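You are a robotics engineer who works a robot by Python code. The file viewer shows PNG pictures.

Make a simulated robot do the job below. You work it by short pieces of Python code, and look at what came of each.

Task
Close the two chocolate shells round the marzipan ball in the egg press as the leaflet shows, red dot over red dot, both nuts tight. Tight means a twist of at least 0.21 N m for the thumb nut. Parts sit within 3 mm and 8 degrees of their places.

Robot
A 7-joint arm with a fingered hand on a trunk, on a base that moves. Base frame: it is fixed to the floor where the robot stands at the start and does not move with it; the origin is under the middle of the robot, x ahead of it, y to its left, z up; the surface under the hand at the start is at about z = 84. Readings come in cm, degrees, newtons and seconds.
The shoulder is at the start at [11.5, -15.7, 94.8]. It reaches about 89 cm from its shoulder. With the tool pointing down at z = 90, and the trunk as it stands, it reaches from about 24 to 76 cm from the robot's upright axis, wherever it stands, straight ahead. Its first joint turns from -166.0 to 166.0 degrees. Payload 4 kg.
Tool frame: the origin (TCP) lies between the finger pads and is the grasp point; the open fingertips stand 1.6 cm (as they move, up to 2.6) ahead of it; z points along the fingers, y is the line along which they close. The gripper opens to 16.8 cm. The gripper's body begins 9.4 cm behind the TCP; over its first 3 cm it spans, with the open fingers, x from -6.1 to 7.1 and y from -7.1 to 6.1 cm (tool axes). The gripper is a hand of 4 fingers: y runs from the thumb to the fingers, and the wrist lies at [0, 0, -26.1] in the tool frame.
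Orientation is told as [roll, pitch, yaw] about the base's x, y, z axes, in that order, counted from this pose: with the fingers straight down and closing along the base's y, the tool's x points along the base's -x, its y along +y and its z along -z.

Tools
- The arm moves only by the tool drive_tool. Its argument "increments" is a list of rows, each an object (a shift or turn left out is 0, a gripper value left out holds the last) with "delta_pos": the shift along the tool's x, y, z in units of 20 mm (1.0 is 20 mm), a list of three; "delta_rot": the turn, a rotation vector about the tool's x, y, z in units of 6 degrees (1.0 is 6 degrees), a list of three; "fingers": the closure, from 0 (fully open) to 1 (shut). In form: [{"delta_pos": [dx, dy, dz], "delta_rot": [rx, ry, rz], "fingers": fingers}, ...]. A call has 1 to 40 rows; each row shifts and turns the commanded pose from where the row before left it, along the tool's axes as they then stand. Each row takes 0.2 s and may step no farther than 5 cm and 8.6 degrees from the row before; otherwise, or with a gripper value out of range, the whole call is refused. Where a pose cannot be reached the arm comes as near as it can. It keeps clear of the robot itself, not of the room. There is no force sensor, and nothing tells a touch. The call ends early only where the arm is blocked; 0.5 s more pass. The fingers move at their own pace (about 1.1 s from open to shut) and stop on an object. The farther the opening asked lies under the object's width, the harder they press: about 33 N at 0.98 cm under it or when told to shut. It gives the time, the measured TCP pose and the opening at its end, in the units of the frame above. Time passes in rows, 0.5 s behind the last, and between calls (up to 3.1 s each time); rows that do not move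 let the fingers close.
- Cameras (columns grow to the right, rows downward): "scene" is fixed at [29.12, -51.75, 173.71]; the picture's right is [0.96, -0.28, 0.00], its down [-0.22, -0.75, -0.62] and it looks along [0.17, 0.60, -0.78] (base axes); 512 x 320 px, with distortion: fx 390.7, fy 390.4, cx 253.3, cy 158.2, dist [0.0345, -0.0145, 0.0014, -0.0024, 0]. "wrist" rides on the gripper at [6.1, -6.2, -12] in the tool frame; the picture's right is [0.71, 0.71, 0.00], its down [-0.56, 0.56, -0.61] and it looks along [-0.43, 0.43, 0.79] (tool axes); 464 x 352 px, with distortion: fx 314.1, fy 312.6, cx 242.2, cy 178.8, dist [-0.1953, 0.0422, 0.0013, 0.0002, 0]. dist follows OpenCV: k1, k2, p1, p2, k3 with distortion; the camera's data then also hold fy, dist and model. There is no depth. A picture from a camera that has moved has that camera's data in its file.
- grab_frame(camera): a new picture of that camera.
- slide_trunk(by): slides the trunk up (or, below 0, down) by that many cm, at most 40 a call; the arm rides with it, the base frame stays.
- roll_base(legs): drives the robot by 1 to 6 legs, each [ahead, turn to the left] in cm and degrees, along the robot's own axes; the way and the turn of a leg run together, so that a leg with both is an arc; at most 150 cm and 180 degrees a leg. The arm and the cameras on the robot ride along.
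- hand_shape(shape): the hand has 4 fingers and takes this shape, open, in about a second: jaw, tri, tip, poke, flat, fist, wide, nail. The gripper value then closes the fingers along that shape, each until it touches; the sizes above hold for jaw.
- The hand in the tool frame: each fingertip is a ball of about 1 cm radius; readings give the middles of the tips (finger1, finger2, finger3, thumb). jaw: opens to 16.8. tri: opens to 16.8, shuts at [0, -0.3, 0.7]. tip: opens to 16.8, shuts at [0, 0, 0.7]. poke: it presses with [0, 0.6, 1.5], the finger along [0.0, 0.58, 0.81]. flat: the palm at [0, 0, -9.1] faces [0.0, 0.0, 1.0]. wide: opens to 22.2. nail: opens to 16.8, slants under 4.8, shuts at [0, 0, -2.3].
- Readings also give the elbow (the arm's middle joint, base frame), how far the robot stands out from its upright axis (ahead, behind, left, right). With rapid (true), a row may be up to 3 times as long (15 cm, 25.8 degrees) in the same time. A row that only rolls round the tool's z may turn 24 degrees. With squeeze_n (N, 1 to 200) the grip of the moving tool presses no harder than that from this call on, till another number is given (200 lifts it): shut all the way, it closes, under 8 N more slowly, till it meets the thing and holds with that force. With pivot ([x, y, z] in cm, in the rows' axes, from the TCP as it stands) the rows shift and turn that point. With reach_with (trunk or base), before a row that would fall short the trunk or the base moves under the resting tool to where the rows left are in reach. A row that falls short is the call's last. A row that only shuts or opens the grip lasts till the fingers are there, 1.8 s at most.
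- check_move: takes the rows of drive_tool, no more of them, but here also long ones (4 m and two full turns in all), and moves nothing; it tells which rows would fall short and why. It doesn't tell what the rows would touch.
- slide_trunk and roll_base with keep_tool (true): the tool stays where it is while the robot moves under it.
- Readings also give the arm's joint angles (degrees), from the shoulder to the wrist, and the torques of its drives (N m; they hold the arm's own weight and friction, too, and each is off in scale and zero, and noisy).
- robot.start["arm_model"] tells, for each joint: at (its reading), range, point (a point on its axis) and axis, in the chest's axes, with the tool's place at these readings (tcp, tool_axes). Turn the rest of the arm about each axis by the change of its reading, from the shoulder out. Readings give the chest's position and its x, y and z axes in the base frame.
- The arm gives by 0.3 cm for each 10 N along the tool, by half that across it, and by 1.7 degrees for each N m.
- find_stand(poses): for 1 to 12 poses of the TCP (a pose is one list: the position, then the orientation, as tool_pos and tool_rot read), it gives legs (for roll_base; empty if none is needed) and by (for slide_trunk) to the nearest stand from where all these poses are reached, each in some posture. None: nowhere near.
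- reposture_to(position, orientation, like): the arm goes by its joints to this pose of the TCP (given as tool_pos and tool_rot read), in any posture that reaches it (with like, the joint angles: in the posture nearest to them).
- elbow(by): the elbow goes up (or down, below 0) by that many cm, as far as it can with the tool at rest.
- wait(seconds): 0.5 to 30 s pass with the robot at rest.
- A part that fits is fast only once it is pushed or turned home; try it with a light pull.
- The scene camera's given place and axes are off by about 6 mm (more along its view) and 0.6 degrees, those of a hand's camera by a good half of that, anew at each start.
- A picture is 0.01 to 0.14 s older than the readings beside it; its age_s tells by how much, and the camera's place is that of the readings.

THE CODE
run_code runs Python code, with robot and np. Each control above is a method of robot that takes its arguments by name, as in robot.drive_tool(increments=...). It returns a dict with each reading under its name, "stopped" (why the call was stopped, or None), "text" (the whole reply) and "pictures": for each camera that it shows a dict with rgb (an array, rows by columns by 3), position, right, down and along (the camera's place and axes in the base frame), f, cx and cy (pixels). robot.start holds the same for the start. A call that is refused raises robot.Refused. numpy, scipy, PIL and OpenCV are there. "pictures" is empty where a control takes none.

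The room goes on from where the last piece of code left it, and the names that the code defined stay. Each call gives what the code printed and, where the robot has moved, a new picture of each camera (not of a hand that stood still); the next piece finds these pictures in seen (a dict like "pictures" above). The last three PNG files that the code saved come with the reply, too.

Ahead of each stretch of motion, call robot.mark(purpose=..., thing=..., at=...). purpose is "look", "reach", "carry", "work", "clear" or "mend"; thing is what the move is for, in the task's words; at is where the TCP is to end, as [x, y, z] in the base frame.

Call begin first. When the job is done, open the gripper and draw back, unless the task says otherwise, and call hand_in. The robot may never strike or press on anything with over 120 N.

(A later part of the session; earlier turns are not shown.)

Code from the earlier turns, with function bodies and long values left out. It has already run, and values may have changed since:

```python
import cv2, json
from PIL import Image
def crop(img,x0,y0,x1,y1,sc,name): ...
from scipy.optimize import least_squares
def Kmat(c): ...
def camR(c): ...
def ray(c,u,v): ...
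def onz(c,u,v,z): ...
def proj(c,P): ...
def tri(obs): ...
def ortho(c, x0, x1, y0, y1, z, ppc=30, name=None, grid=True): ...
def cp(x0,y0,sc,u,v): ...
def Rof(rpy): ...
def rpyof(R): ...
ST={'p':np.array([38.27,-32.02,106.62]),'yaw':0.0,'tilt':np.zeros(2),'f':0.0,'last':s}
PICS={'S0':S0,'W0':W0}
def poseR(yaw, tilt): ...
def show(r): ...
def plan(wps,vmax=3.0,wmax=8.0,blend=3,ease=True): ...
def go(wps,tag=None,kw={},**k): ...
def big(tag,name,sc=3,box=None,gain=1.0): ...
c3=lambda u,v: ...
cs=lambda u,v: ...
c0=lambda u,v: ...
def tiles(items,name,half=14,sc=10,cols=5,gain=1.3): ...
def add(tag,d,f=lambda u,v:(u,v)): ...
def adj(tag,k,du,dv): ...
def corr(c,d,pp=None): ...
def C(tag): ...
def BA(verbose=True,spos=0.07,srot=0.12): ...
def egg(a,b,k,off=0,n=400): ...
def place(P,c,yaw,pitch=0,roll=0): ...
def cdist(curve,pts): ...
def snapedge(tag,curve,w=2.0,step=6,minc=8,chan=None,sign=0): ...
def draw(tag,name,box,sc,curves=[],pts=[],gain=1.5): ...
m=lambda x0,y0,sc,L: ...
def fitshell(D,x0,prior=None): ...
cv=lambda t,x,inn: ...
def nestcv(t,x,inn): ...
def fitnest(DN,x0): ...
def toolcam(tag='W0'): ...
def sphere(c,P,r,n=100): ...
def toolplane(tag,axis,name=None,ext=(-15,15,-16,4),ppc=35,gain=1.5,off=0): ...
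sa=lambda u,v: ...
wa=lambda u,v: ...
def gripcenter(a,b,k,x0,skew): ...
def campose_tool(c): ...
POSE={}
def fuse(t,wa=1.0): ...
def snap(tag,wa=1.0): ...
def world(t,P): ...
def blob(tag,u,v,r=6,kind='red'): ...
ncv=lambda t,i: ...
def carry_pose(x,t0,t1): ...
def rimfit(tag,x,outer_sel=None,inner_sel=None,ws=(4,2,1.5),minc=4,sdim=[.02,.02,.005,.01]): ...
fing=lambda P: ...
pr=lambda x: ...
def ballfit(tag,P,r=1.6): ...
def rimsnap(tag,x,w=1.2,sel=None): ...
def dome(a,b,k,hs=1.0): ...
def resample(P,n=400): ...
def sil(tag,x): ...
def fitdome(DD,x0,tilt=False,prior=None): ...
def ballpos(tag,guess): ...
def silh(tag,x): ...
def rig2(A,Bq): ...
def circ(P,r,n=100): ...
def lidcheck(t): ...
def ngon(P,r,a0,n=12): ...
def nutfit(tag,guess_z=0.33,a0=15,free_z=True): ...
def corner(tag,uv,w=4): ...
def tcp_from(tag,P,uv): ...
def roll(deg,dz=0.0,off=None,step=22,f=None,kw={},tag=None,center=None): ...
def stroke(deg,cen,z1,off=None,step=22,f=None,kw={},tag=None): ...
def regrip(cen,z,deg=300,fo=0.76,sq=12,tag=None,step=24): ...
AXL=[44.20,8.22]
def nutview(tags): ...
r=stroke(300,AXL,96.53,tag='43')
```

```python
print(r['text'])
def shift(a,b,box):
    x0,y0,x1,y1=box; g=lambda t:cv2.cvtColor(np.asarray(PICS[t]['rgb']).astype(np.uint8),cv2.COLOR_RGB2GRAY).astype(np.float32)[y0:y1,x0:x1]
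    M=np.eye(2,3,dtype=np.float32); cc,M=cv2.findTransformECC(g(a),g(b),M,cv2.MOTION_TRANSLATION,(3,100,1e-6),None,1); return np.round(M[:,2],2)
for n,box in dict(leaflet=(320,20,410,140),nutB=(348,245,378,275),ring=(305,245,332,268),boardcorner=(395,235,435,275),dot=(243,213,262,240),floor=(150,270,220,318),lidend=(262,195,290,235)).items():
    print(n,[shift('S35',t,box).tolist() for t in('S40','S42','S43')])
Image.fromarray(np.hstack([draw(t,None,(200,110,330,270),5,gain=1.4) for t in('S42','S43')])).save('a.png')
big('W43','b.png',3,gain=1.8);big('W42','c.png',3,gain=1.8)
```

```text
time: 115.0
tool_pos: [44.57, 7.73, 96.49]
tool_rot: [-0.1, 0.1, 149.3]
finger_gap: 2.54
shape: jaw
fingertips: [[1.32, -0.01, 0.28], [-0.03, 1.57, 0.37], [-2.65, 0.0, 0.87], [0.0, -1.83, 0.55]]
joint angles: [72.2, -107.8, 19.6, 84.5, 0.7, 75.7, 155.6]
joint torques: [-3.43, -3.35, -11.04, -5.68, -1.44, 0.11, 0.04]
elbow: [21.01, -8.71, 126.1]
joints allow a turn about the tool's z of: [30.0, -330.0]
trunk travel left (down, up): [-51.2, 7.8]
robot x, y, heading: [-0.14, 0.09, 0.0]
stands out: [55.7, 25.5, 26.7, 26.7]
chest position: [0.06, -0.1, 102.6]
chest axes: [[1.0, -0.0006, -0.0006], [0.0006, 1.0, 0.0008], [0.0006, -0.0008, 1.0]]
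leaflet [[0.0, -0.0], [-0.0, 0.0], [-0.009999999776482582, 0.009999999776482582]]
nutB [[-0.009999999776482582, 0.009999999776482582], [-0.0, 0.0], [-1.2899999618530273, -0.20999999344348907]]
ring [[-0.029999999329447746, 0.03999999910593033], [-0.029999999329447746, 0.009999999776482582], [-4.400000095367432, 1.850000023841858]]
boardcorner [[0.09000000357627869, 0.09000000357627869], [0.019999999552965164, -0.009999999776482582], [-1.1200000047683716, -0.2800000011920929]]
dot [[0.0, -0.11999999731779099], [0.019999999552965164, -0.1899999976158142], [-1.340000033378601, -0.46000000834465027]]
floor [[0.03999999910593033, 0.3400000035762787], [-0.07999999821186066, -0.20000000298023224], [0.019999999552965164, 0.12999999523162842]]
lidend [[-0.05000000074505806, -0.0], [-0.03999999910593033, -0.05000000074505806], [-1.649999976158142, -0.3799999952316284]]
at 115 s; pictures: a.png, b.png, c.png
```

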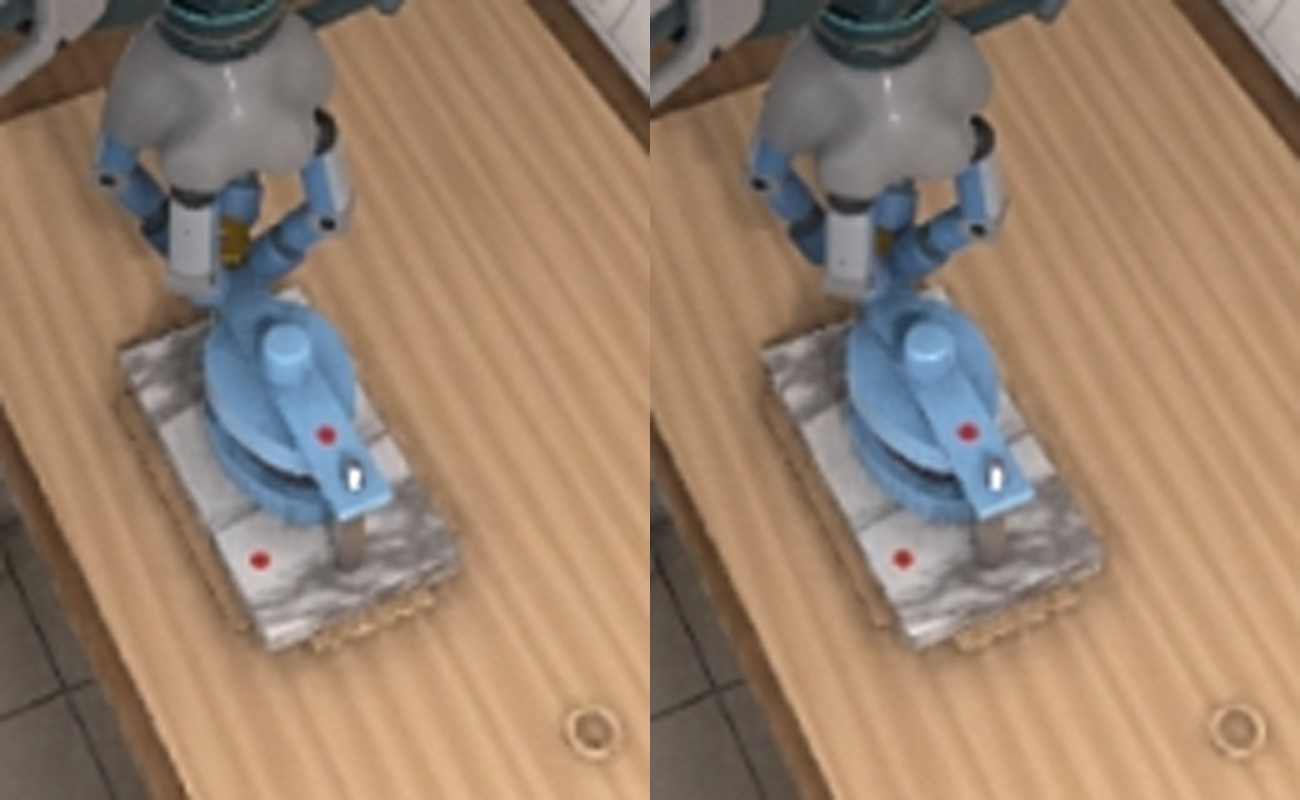

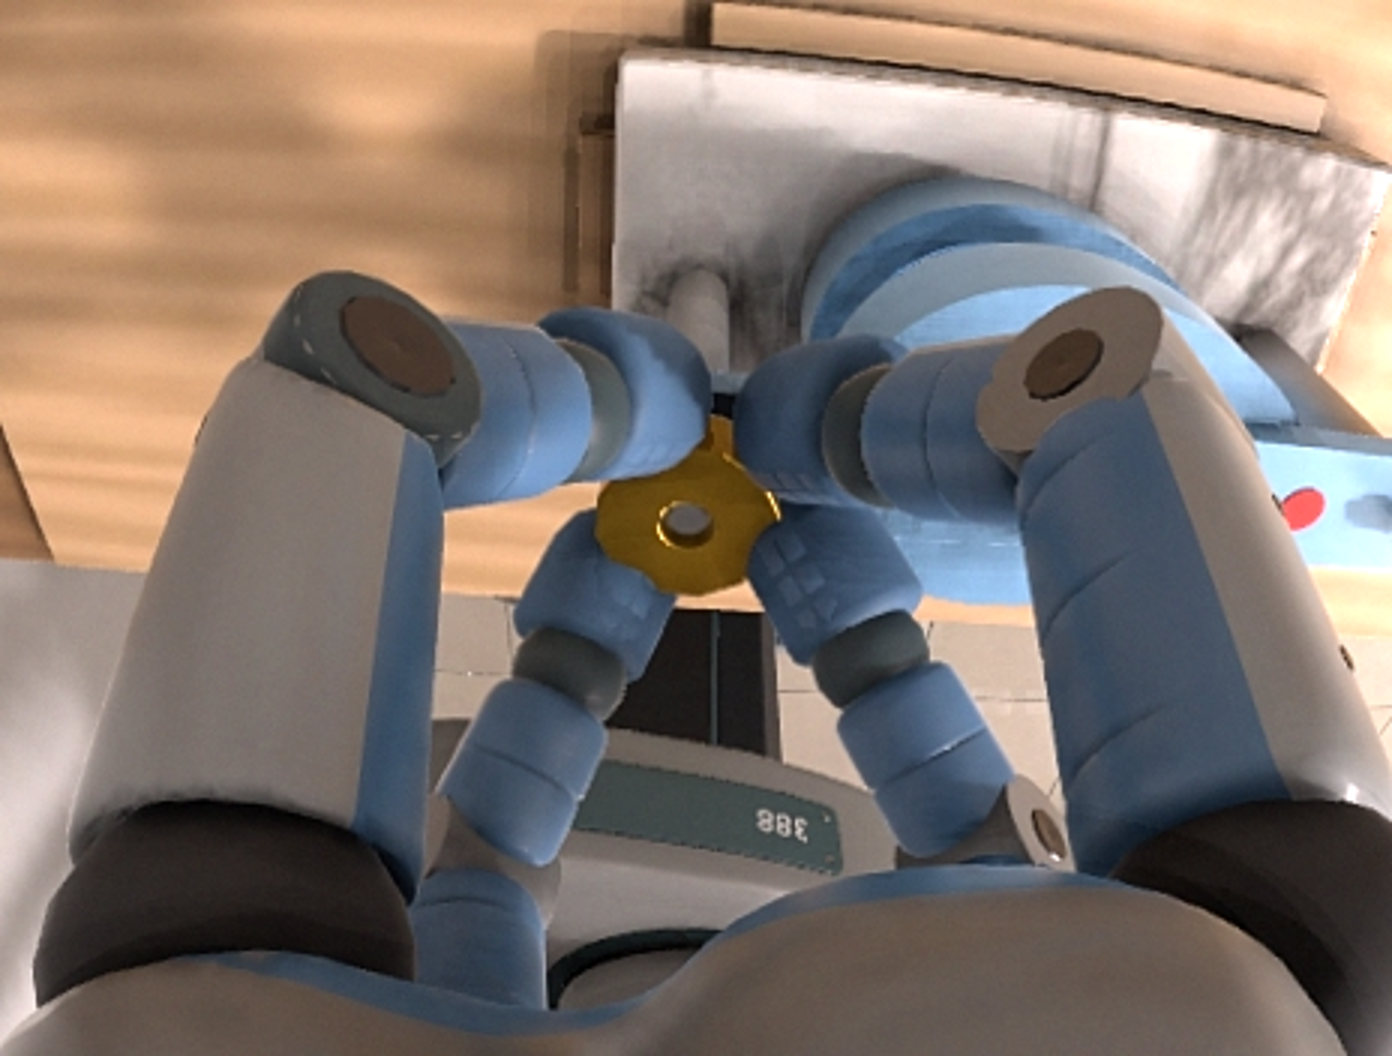

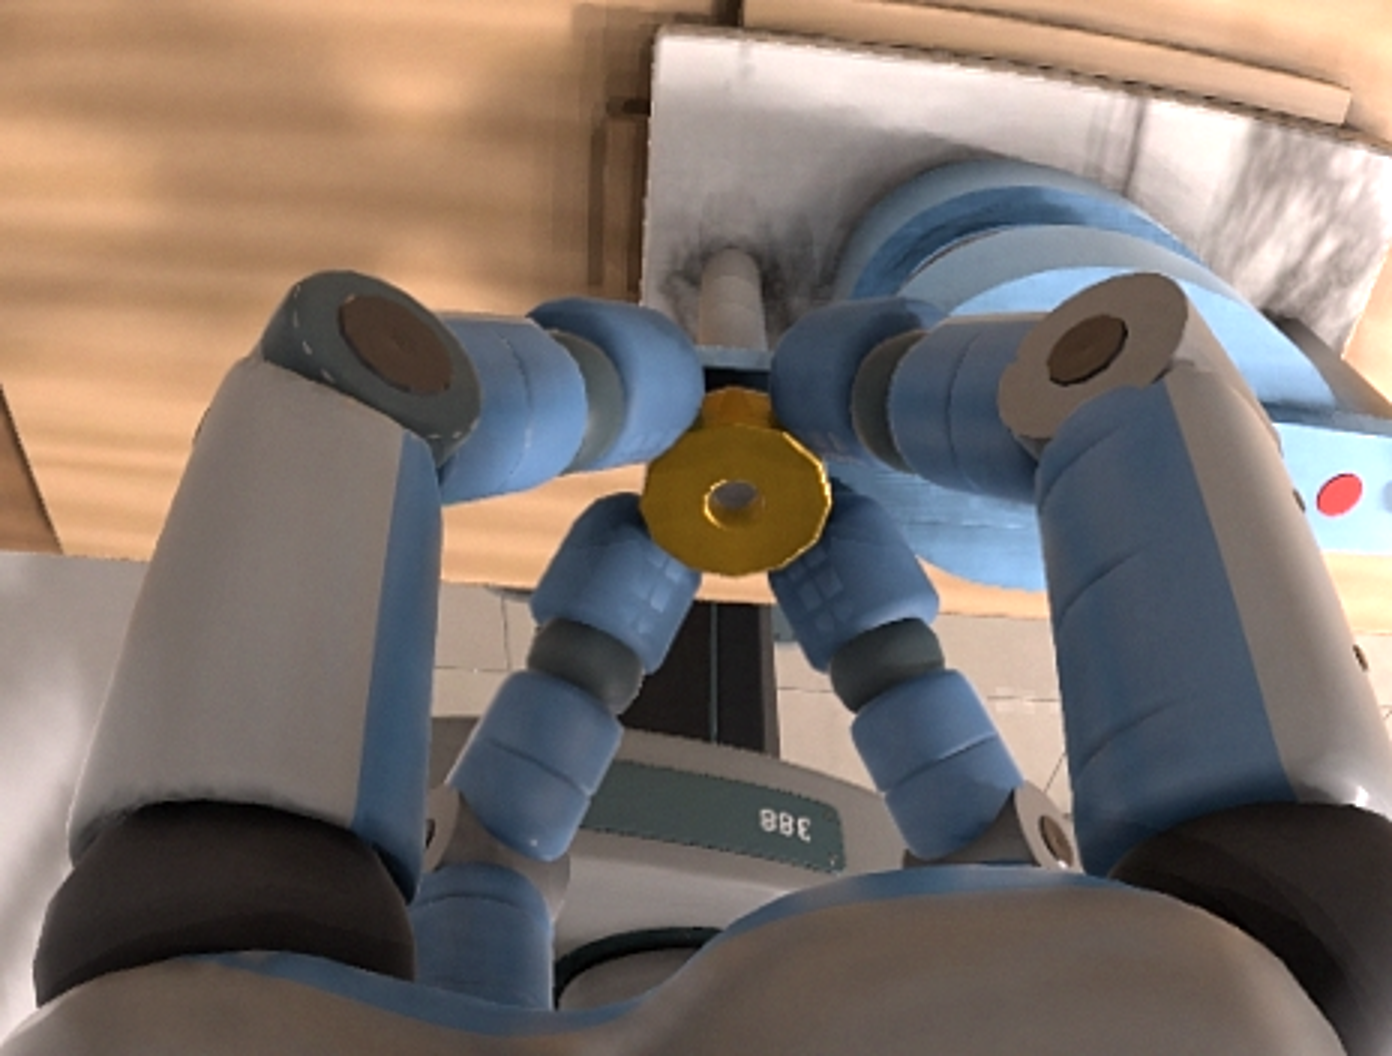

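```python
robot.mark(purpose='mend',thing='first thumb nut',at=[43.85,8.47,96.9])
r=go([dict(f=0.72)],blend=1)
r=go([dict(p=[43.87,8.45,96.85],n=2)],blend=1,tag='44'); fuse('44',.1)
big('W44','a.png',3,gain=1.8);big('W44','b.png',9,(195,105,295,210),gain=2.2);big('S44','c.png',10,(215,135,300,240),gain=1.5)
for n,box in dict(nutB=(348,245,378,275),boardcorner=(395,235,435,275),dot=(243,213,262,240),lidend=(262,195,290,235)).items():
    print(n,[shift('S35',t,box).tolist() for t in('S43','S44')])
```

```text
rows 1 aim [  44.2     8.22   96.53 -210.      0.      0.      0.72]
stopped: None | t 116.9 pos [44.12, 8.08, 96.4] rot [-0.2, 0.3, 149.9] gap 4.8
 tips [[3.35, -0.03, 0.69], [0.07, 3.25, 0.6], [-3.35, 0.04, 0.7], [0.02, -3.31, 0.68]]
 q [72.3, -108.2, 19.5, 84.8, 0.3, 75.5, 155.6] 
 tq [-0.31, 0.52, -11.52, -6.5, -0.1, -0.1, 0.0] elbow [20.77, -8.59, 126.11] trunk [-51.2, 7.8]
rows 2 aim [  43.87    8.45   96.85 -210.      0.      0.      0.72]
stopped: None | t 117.8 pos [43.9, 8.34, 96.92] rot [-0.1, 0.3, 149.9] gap 4.8
 tips [[3.35, -0.03, 0.69], [0.07, 3.25, 0.6], [-3.35, 0.04, 0.7], [0.02, -3.31, 0.68]]
 q [72.0, -108.5, 19.0, 84.7, 0.4, 76.1, 156.2] 
 tq [-0.06, 0.57, -12.01, -6.59, -0.13, -0.03, 0.0] elbow [20.43, -8.92, 126.34] trunk [-51.2, 7.8]
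 campose [43.99  8.44 96.9 ] [ -0.23   0.2  149.98]
nutB [[-1.2899999618530273, -0.20999999344348907], [-1.2899999618530273, -0.20999999344348907]]
boardcorner [[-1.1200000047683716, -0.2800000011920929], [-1.0499999523162842, -0.17000000178813934]]
dot [[-1.340000033378601, -0.46000000834465027], [-1.5, -0.5199999809265137]]
lidend [[-1.649999976158142, -0.3799999952316284], [-1.659999966621399, -0.36000001430511475]]
at 118 s; pictures: scene, wrist, a.png, b.png, c.png
```

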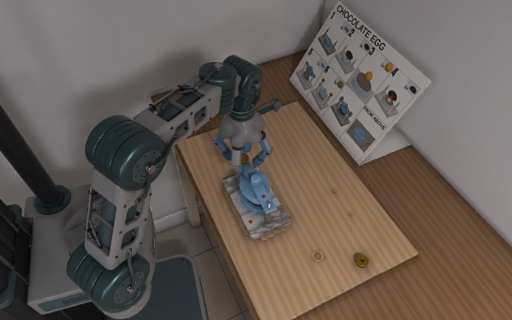

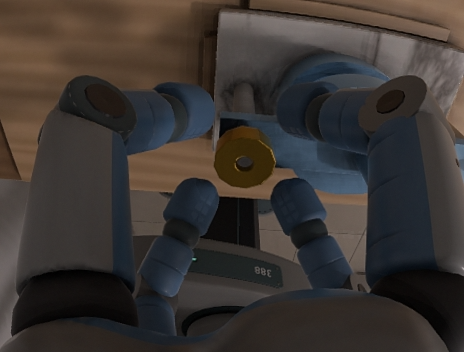

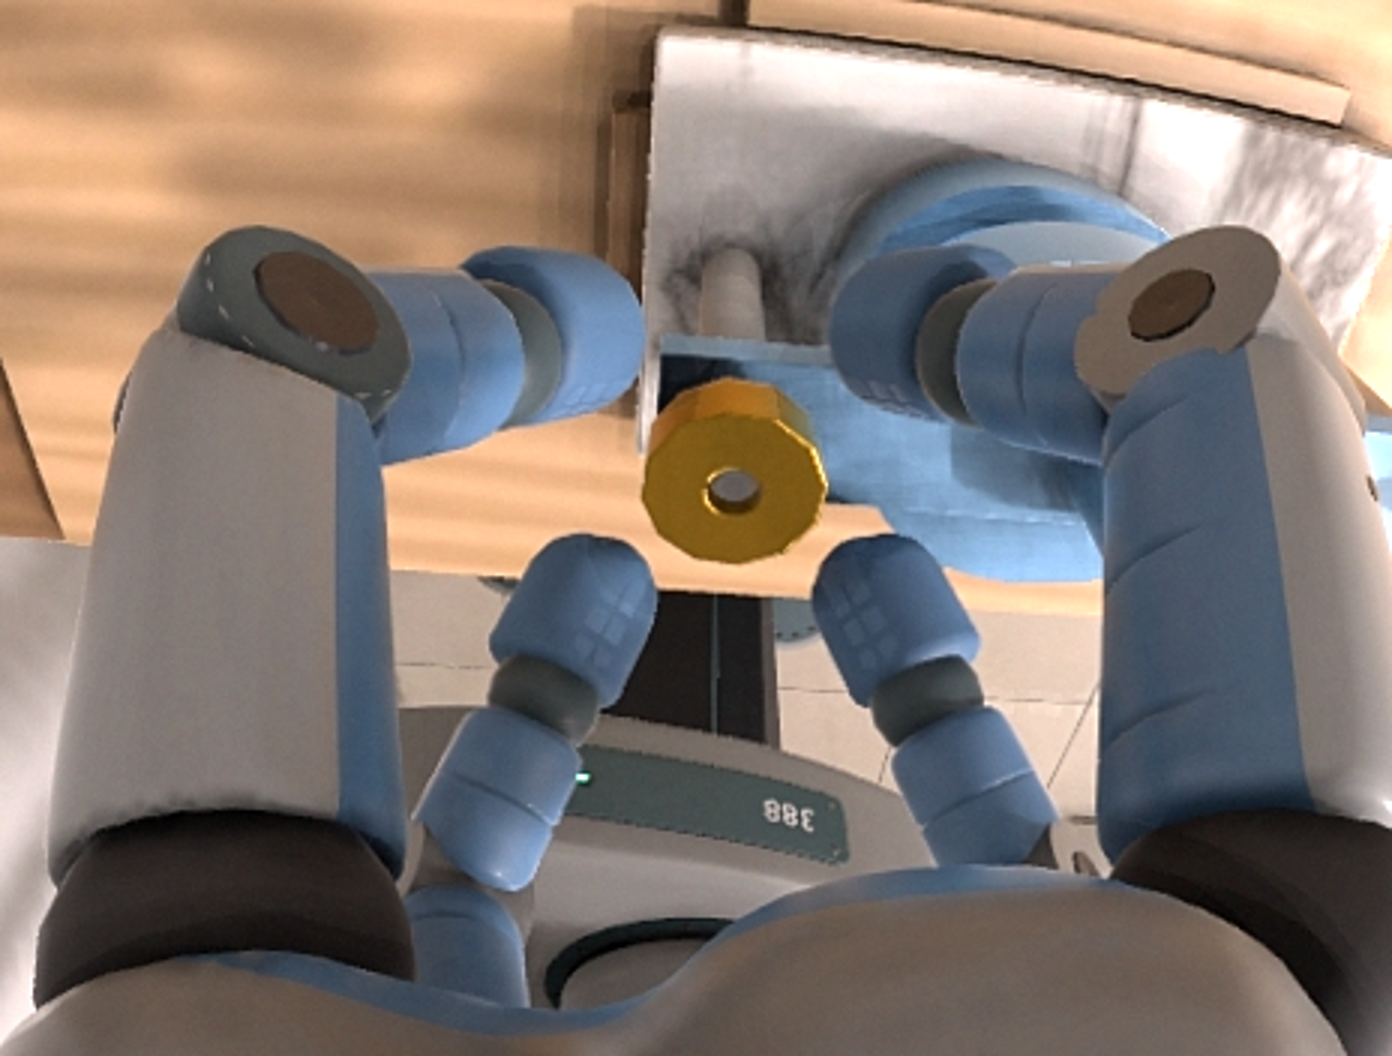

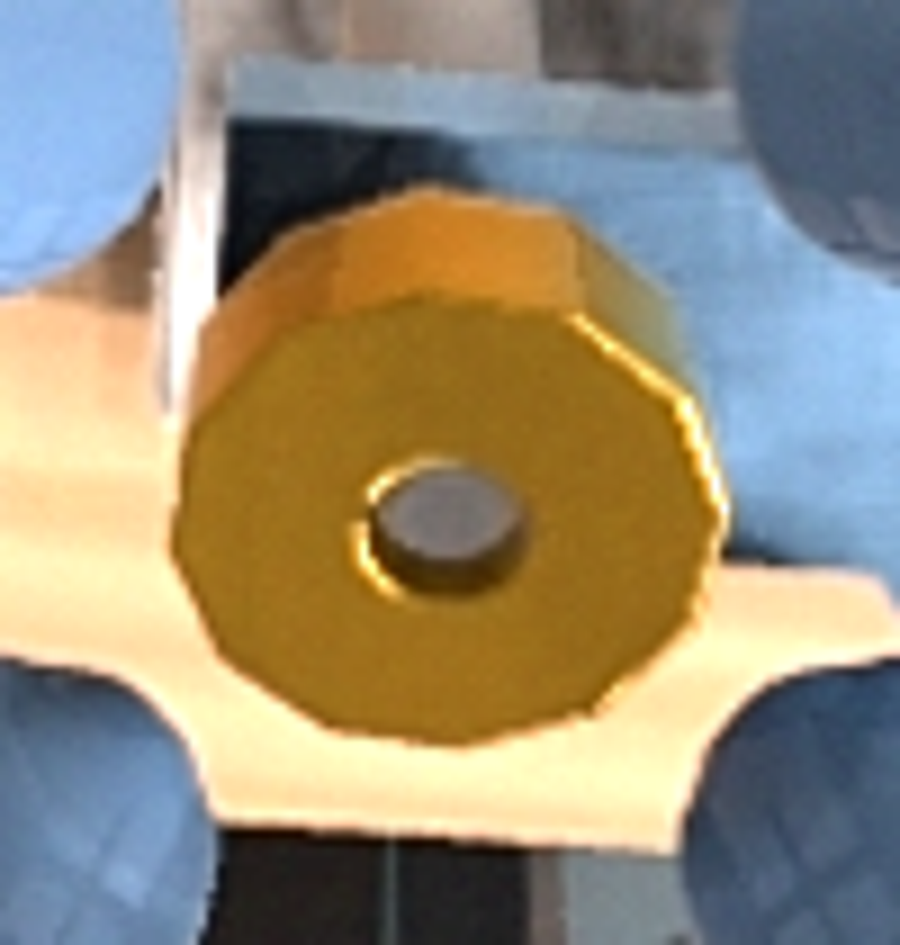

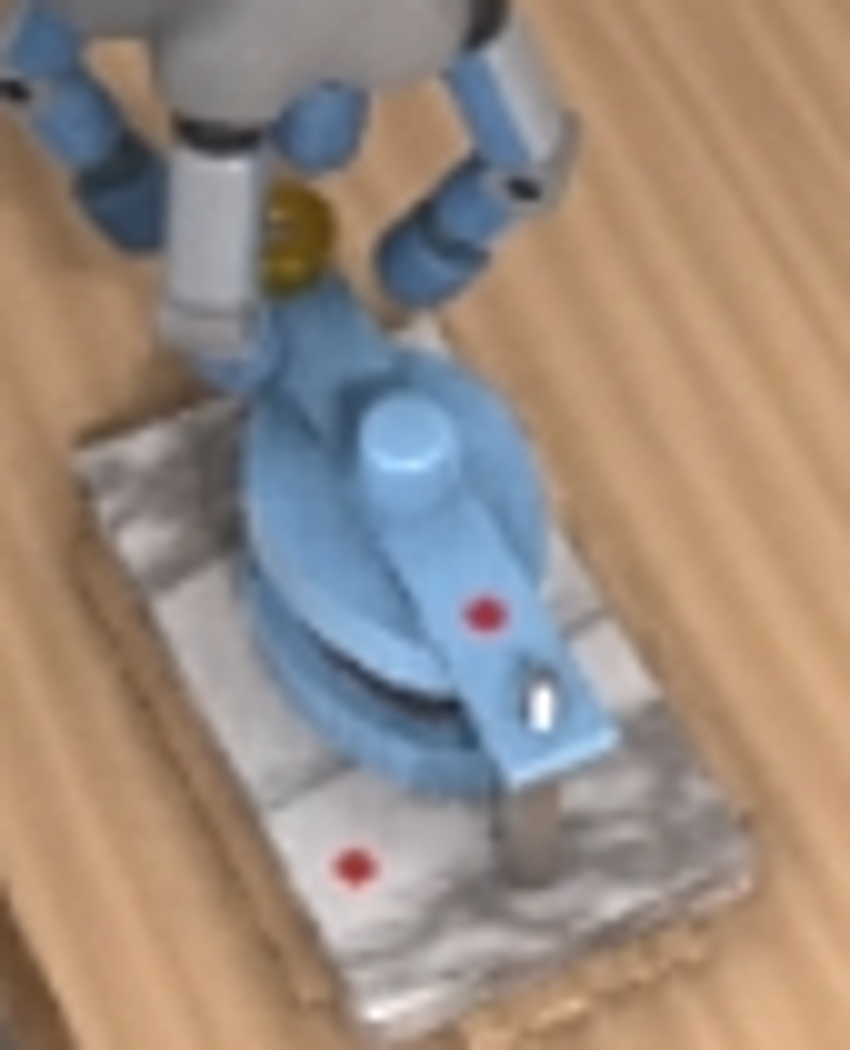

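```python
q=lambda u,v:cp(195,105,9,u,v)
def fitnut(tag,x0,R=1.5,sel=None):
    cvv=lambda x:resample(proj(C(tag),ngon(x[:3],R,x[3])),360)
    x=np.array(x0,float)
    for w in(3,1.5):
        E=snapedge(tag,cvv(x),w,step=3,minc=14)
        if sel: E=E[sel(E)]
        o=least_squares(lambda y:cdist(cvv(y),E),x,loss='soft_l1',f_scale=.3,x_scale=[1,1,1,10]); x=o.x
    return x,E,np.sqrt(np.mean(o.fun**2))
c0_=onz(C('W44'),*q(447,532),96.4); print(c0_)
v0=onz(C('W44'),*q(728,520),96.4); a0=np.degrees(np.arctan2(*(v0-c0_)[1::-1]))
x44,E,e=fitnut('W44',np.r_[c0_,a0],sel=lambda E:E[:,1]>152); print(np.round(x44,2),e,'tcp',POSE['44'][0])
V=ngon(x44[:3],1.5,x44[3]); i=np.linalg.norm(proj(C('W44'),V)-q(430,297),axis=1).argmin()
print('side height',least_squares(lambda h:proj(C('W44'),V[i]-[0,0,h[0]])[0]-q(428,183),[1.2]).x)
print('stud tip',least_squares(lambda h:proj(C('W44'),np.r_[x44[:2],h[0]])[0]-q(447,514),[96.2]).x)
pa=np.radians(-80.2); nrm=np.array([-np.sin(pa),np.cos(pa),0]); axv=np.array([np.cos(pa),np.sin(pa),0])
for z in(94.5,94.7,94.9):
    print(z,[np.round((onz(C('W44'),*q(*p),z)-x44[:3])@np.c_[axv,nrm],2).tolist() for p in[(230,118),(700,152),(790,568),(870,574)]])
draw('W44','a.png',(195,105,295,210),9,[proj(C('W44'),V)],[E],gain=2.0);
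```

```text
[43.79662591  8.36878601 96.4       ]
[ 43.66   8.36  96.25 -70.84] 0.23253081769579936 tcp [43.941986    8.39277112 96.90937622]
side height [1.26008661]
stud tip [96.03467192]
94.5 [[-1.31, 1.55], [1.34, 1.57], [2.32, -1.25], [2.83, -1.25]]
94.7 [[-1.31, 1.65], [1.31, 1.67], [2.27, -1.11], [2.77, -1.11]]
94.9 [[-1.3, 1.75], [1.28, 1.77], [2.23, -0.98], [2.72, -0.98]]
at 118 s; pictures: a.png
```

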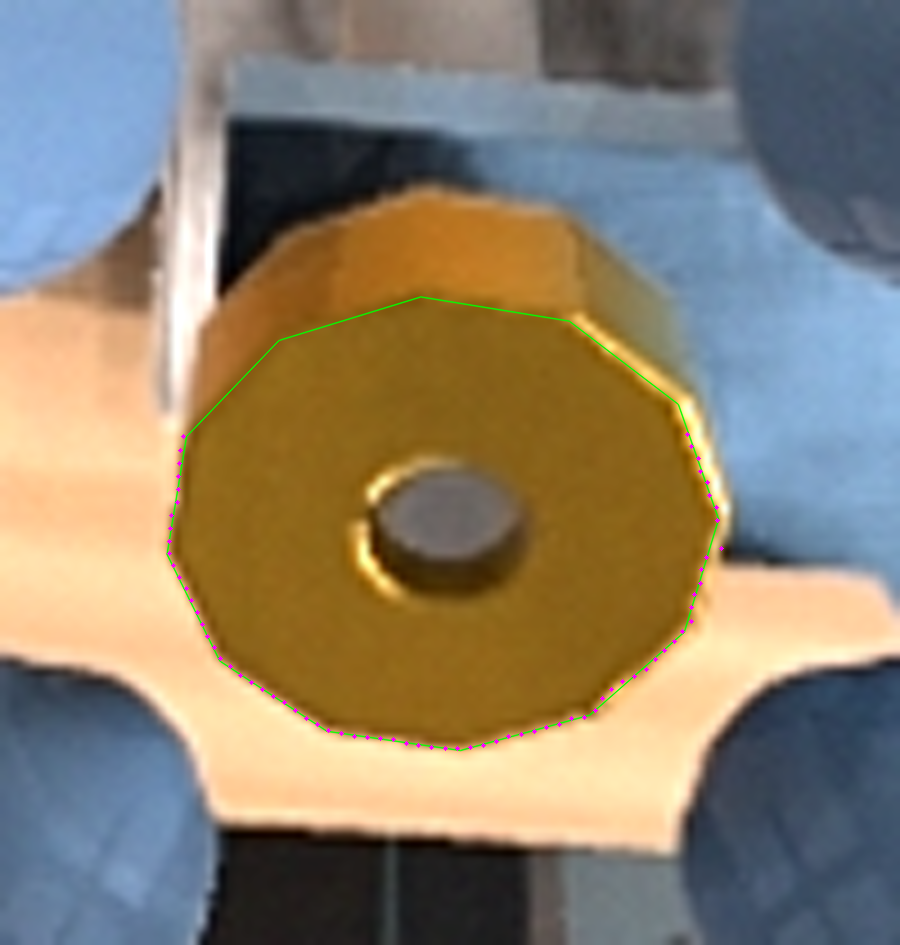

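```python
AXL=[43.85,8.42]
robot.mark(purpose='work',thing='first thumb nut',at=[AXL[0],AXL[1],96.7])
def regrip(cen,z,deg=300,fo=0.76,sq=12,tag=None,step=24,opened=False):
    n=int(np.ceil(deg/step)); w=np.ones(n+1); w[0]=w[-1]=.5; w/=w.sum(); s_=np.r_[0,np.cumsum(w)]
    p0=ST['p'].copy();y0=ST['yaw']; p1=np.r_[cen[:2],z]
    X=[(p0+(p1-p0)*min(1,i/3),y0+deg*u) for i,u in enumerate(s_)]
    Z=lambda f:{'delta_pos':[0.,0.,0.],'delta_rot':[0.,0.,0.],'fingers':f}
    rows=([] if opened else [Z(fo)])+[{'delta_pos':[float(v) for v in poseR(a[1],[0,0]).T@(b[0]-a[0])/2],'delta_rot':[0.,0.,float((a[1]-b[1])/6)],'fingers':fo} for a,b in zip(X[:-1],X[1:])]+[Z(fo),Z(1.0)]
    r=robot.drive_tool(increments=rows,rapid=True,squeeze_n=sq); ST.update(p=p1,yaw=X[-1][1],f=1.0,last=r)
    print('regrip aim',np.round(ST['p'],2),round(ST['yaw'],1)); show(r)
    if tag: snap(tag,0.1)
    return r
def ecc(r):
    T=np.array(r['fingertips']); return np.hypot(T[0,0]+T[2,0],T[1,1]+T[3,1])/2
r=regrip(AXL,96.83,deg=303,sq=12,opened=True,tag='45'); print('ecc',ecc(r))
if ecc(r)<0.2:
    r=stroke(150,AXL,96.78,tag='46'); print('ecc',ecc(r))
    nutview(['45','46'])
```

```text
regrip aim [43.85  8.42 96.83] 93.0
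stopped: None | t 121.9 pos [43.96, 8.33, 96.72] rot [0.2, 0.1, 92.7] gap 2.58
 tips [[2.08, 0.0, 0.59], [0.02, 2.15, 0.6], [-2.17, -0.02, 0.59], [-0.01, -2.15, 0.61]]
 q [63.4, -100.6, 14.1, 92.3, -0.2, 73.8, -145.3] 
 tq [0.15, 0.51, -11.03, -6.41, -0.12, 0.08, -0.01] elbow [21.23, -9.14, 127.57] trunk [-51.2, 7.8]
 campose [43.95  8.28 96.69] [ 0.27  0.13 92.74]
ecc 0.04499999999999993
stroke 150 aim [43.85  8.42 96.78] -57.0
stopped: None | t 124.0 pos [43.75, 8.3, 96.54] rot [-0.3, -0.1, -57.3] gap 2.55
 tips [[2.08, 0.0, 0.59], [0.02, 2.15, 0.6], [-2.17, -0.02, 0.59], [-0.01, -2.15, 0.61]]
 q [68.5, -105.3, 17.2, 88.2, -0.3, 74.8, 4.3] 
 tq [0.27, 1.44, -12.49, -7.7, 0.31, -0.48, 0.06] elbow [21.04, -8.66, 127.01] trunk [-51.2, 7.8]
 campose [43.77  8.44 96.69] [ -0.23   0.07 -57.29]
ecc 0.04499999999999993
at 124 s; pictures: scene, wrist, a.png
```

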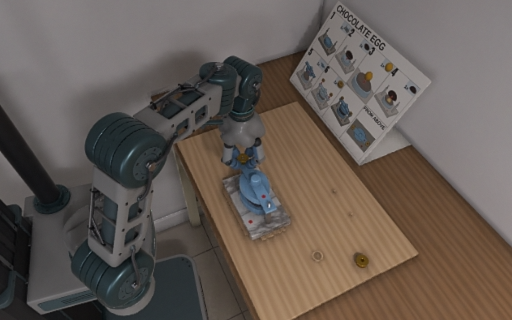

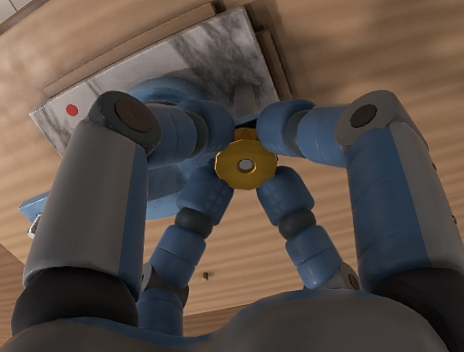

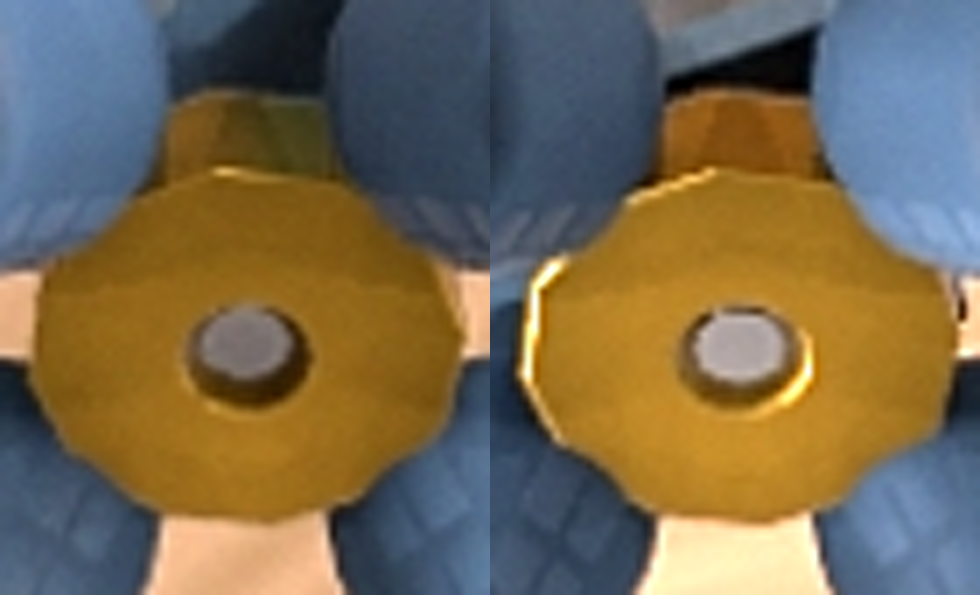

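```python
r=stroke(150,AXL,96.70,tag='47'); print('ecc',ecc(r))
nutview(['45','46','47'])
```

```text
stroke 150 aim [43.85  8.42 96.7 ] -207.0
stopped: None | t 126.8 pos [43.86, 8.56, 96.52] rot [-0.1, -0.2, 153.0] gap 2.61
 tips [[2.08, 0.0, 0.59], [0.02, 2.15, 0.6], [-2.17, -0.02, 0.59], [-0.01, -2.15, 0.61]]
 q [74.7, -110.6, 21.2, 82.7, -0.6, 76.2, 153.5] 
 tq [-0.24, 0.23, -13.33, -7.1, -0.01, 0.12, -0.05] elbow [20.77, -8.52, 126.2] trunk [-51.2, 7.8]
 campose [43.9   8.43 96.65] [-1.0000e-02 -1.6000e-01  1.5303e+02]
ecc 0.04499999999999993
at 127 s; pictures: scene, wrist, a.png
```

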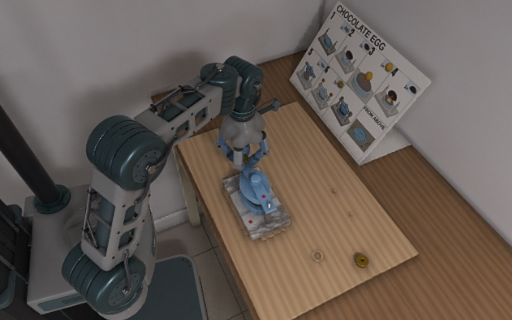

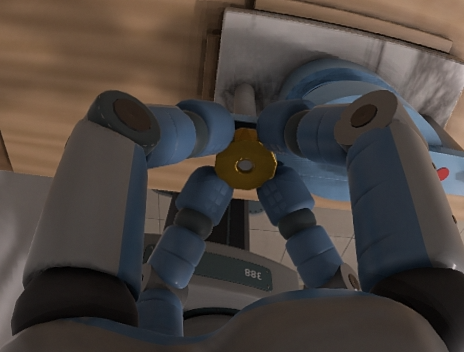

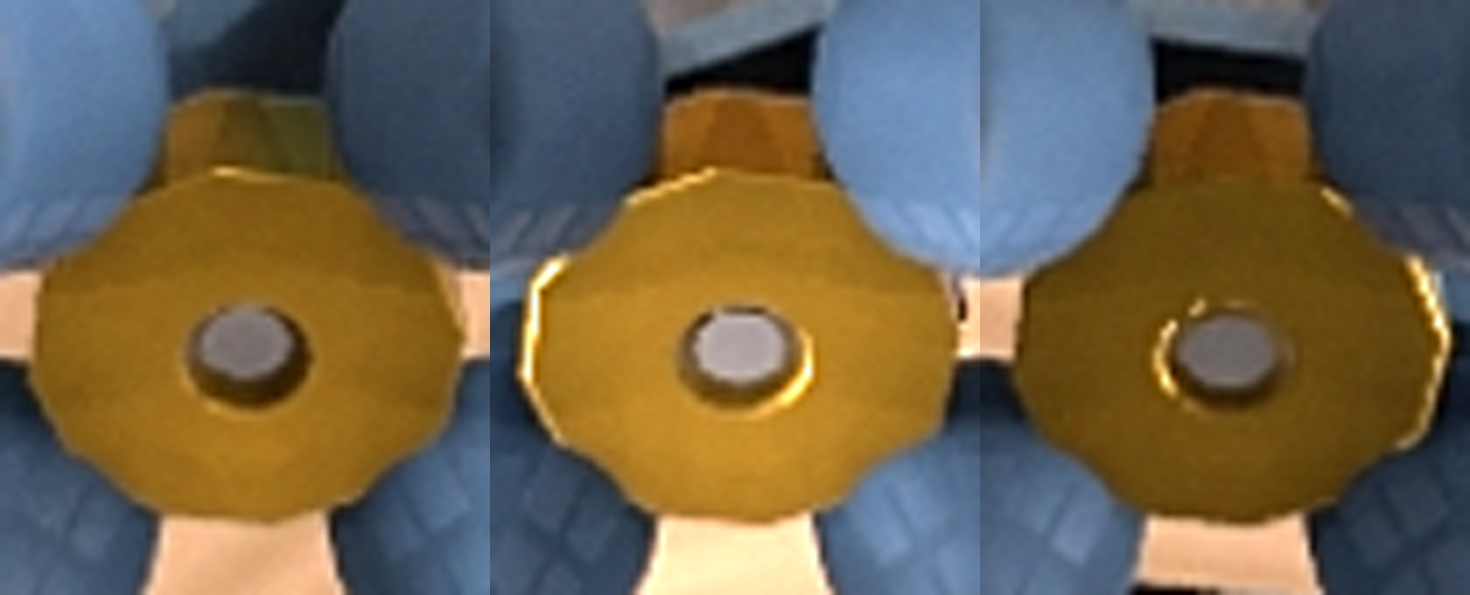

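```python
def ok(r): return ecc(r)<0.2 and abs(r['joint torques'][6])<0.15 and abs(r['joint torques'][4])<0.9
r=regrip(AXL,96.80,deg=300,sq=12,tag='48'); print('ecc',ecc(r)); tg=['48']
if ok(r):
    r=stroke(150,AXL,96.71,tag='49'); print('ecc',ecc(r)); tg.append('49')
    if ok(r):
        r=stroke(150,AXL,96.65,tag='50'); print('ecc',ecc(r)); tg.append('50')
nutview(tg)
```

```text
regrip aim [43.85  8.42 96.8 ] 93.0
stopped: None | t 132.0 pos [43.9, 8.26, 96.95] rot [-0.2, 0.0, 92.8] gap 2.54
 tips [[2.08, 0.0, 0.59], [0.02, 2.15, 0.6], [-2.17, -0.02, 0.59], [-0.03, -2.07, 0.68]]
 q [62.1, -99.7, 12.9, 93.8, 0.5, 73.1, -145.8] 
 tq [0.06, 0.22, -10.45, -6.09, -0.08, 0.14, -0.01] elbow [21.4, -9.01, 127.75] trunk [-51.2, 7.8]
 campose [43.85  8.34 96.88] [-2.400e-01 -4.000e-02  9.291e+01]
ecc 0.060207972893961445
stroke 150 aim [43.85  8.42 96.71] -57.0
stopped: None | t 134.2 pos [43.79, 8.42, 96.82] rot [0.0, -0.1, -57.2] gap 2.52
 tips [[2.08, 0.0, 0.59], [0.02, 2.15, 0.6], [-2.17, -0.02, 0.59], [0.06, -2.02, 0.55]]
 q [65.6, -103.0, 15.1, 90.6, 0.5, 74.3, 4.1] 
 tq [0.05, 1.14, -11.03, -7.38, 0.33, -0.33, 0.01] elbow [20.96, -8.88, 126.9] trunk [-51.2, 7.8]
 campose [43.78  8.43 96.95] [ 1.000e-02 -1.900e-01 -5.719e+01]
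ecc 0.0790569415042094
stroke 150 aim [43.85  8.42 96.65] -207.0
stopped: None | t 136.3 pos [43.93, 8.4, 96.71] rot [0.0, -0.2, 153.1] gap 2.51
 tips [[2.08, 0.0, 0.59], [0.02, 2.15, 0.6], [-2.17, -0.02, 0.59], [-0.05, -2.13, 0.57]]
 q [72.4, -108.6, 19.7, 84.6, -0.6, 75.7, 153.6] 
 tq [1.06, 1.05, -11.74, -5.53, 0.39, 0.45, 0.12] elbow [20.83, -8.64, 126.49] trunk [-51.2, 7.8]
 campose [44.09  8.47 96.69] [-1.2000e-01 -1.4000e-01  1.5319e+02]
ecc 0.04609772228646437
at 136 s; pictures: scene, wrist, a.png
```

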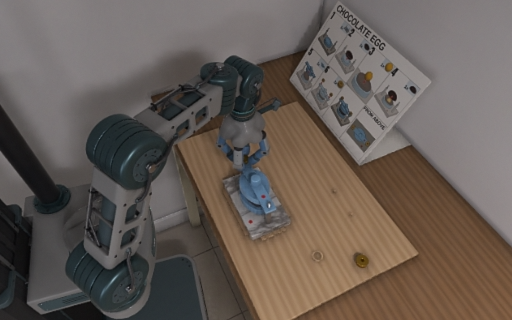

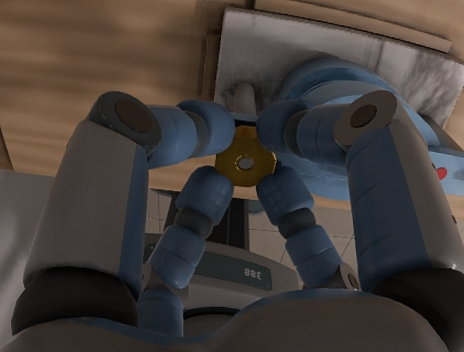

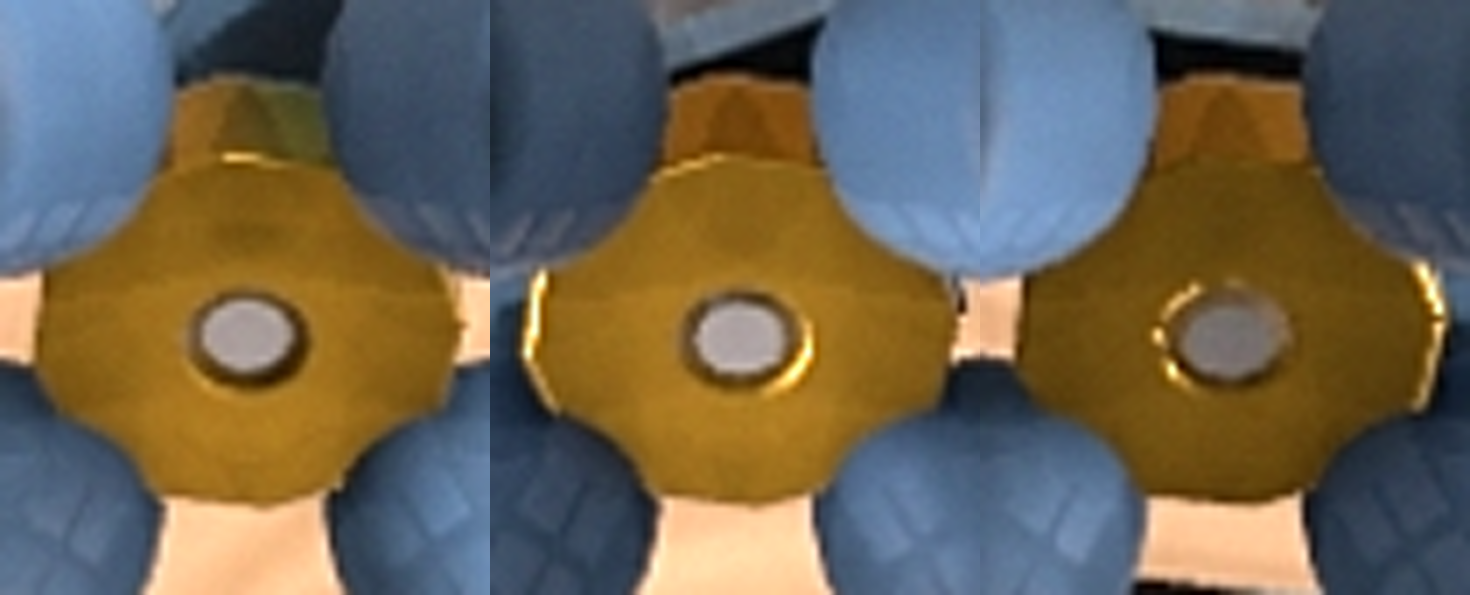

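```python
r=regrip(AXL,96.66,deg=300,sq=12,tag='51'); print('ecc',ecc(r)); tg=['51']
if ok(r):
    r=stroke(30,AXL,96.65,tag='52',step=15); print('ecc',ecc(r)); tg.append('52')
nutview(tg)
```

```text
regrip aim [43.85  8.42 96.66] 93.0
stopped: None | t 141.3 pos [43.91, 8.36, 96.65] rot [0.2, 0.0, 93.0] gap 2.66
 tips [[2.26, 0.07, 0.64], [0.0, 2.13, 0.66], [-2.17, -0.02, 0.59], [0.0, -2.16, 0.59]]
 q [63.6, -100.8, 14.1, 92.5, -0.4, 73.5, -145.4] 
 tq [0.41, 0.25, -11.23, -6.69, -0.06, 0.0, -0.01] elbow [21.38, -8.99, 127.57] trunk [-51.2, 7.8]
 campose [43.8   8.38 96.56] [1.800e-01 9.000e-02 9.298e+01]
ecc 0.04743416490252566
stroke 30 aim [43.85  8.42 96.65] 63.0
stopped: None | t 142.9 pos [43.95, 8.35, 96.61] rot [0.1, 0.0, 63.4] gap 2.72
 tips [[2.09, 0.0, 0.64], [-0.06, 2.25, 0.67], [-2.14, 0.02, 0.55], [-0.06, -2.1, 0.62]]
 q [63.1, -100.4, 13.8, 93.0, -0.2, 73.2, -115.9] 
 tq [0.31, 1.6, -10.58, -6.82, 0.27, -0.24, 0.09] elbow [21.18, -9.16, 127.48] trunk [-51.2, 7.8]
 campose [43.81  8.45 96.6 ] [ 8.000e-02 -4.000e-02  6.344e+01]
ecc 0.07905694150420949
at 143 s; pictures: scene, wrist, a.png
```

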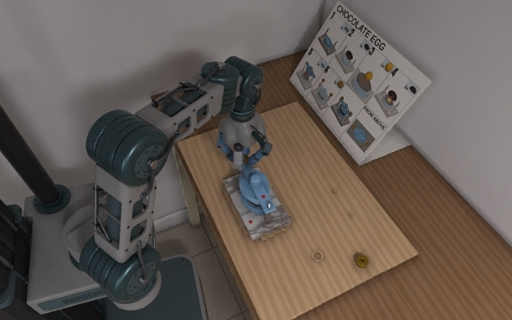

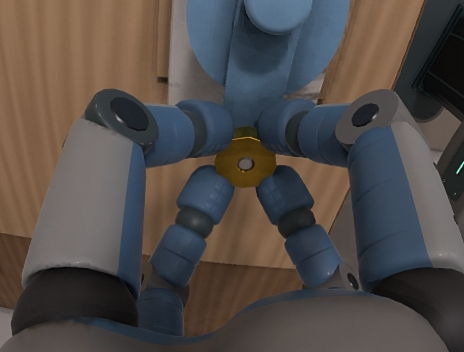

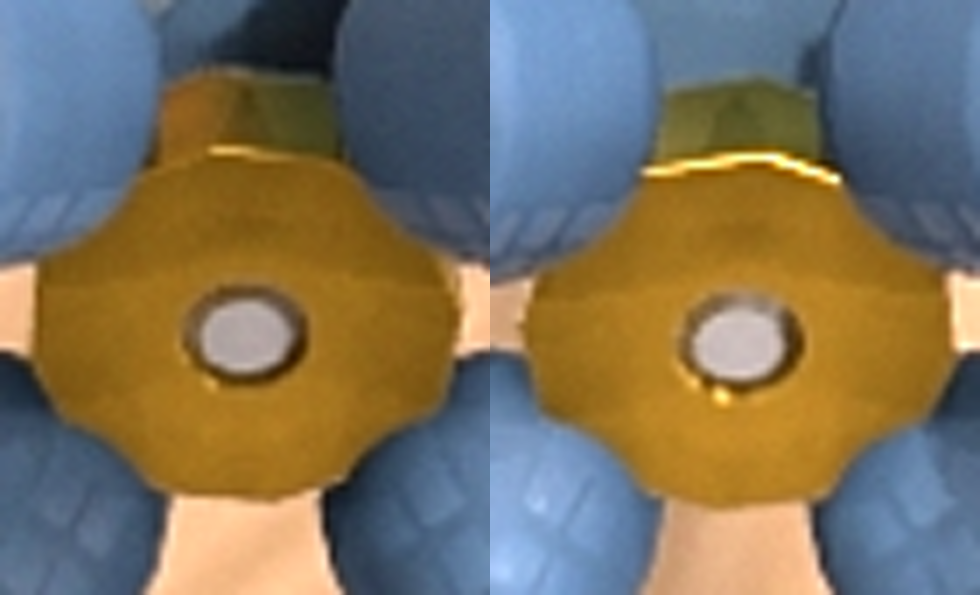

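```python
def nutangle(tag,z0=0.45):
    c=toolcam(); im=np.asarray(PICS[tag]['rgb']).astype(float)
    # centre from the outline, then the 12-fold phase
    best=None
    for a in np.arange(0,30,3.):
        cvv=lambda x:resample(proj(c,ngon([x[0],x[1],x[2]],1.5,x[3])),360)
        x=np.array([0,0,z0,a])
        if best is None:
            E=snapedge(tag,resample(proj(c,circ([0,0,z0],1.47)),360),3.5,step=2,minc=12)
            d=E-proj(c,[0,0,z0])[0]; an=np.degrees(np.arctan2(d[:,1],d[:,0]))%90; E=E[(an<17)|(an>73)]
        o=least_squares(lambda y:np.r_[cdist(cvv(y),E),(y[2]-z0)/.3],x,loss='soft_l1',f_scale=.3,x_scale=[1,1,1,10])
        if best is None or o.cost<best.cost: best=o
    return best.x,E,best.cost
ims=[]
for t in('47','48','49','50','51','52'):
    x,E,cst=nutangle('W'+t); yaw=rpyof(POSE[t][1])[2]
    print(t,np.round(x[:3],2),'tool angle',round(x[3]%30,1),'yaw',round(yaw,1),'world',round((yaw+180-x[3])%30,1),round(cst,1))
    ims.append(draw('W'+t,None,(210,120,280,195),7,[proj(toolcam(),ngon(x[:3],1.5,x[3]))],gain=2))
Image.fromarray(np.vstack([np.hstack(ims[:3]),np.hstack(ims[3:])])).save('a.png')
```

```text
47 [-0.09  0.12  0.31] tool angle 10.3 yaw 153.0 world 22.7 4.0
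48 [-0.07  0.09  0.49] tool angle 9.0 yaw 92.9 world 23.8 4.5
49 [-0.04  0.11  0.49] tool angle 7.6 yaw -57.2 world 25.2 7.2
50 [-0.05  0.08  0.48] tool angle 7.9 yaw 153.1 world 25.3 3.4
51 [-0.    0.01  0.42] tool angle 5.9 yaw 93.0 world 27.1 4.0
52 [0.   0.04 0.36] tool angle 20.6 yaw 63.4 world 12.8 2.5
at 143 s; pictures: a.png
```

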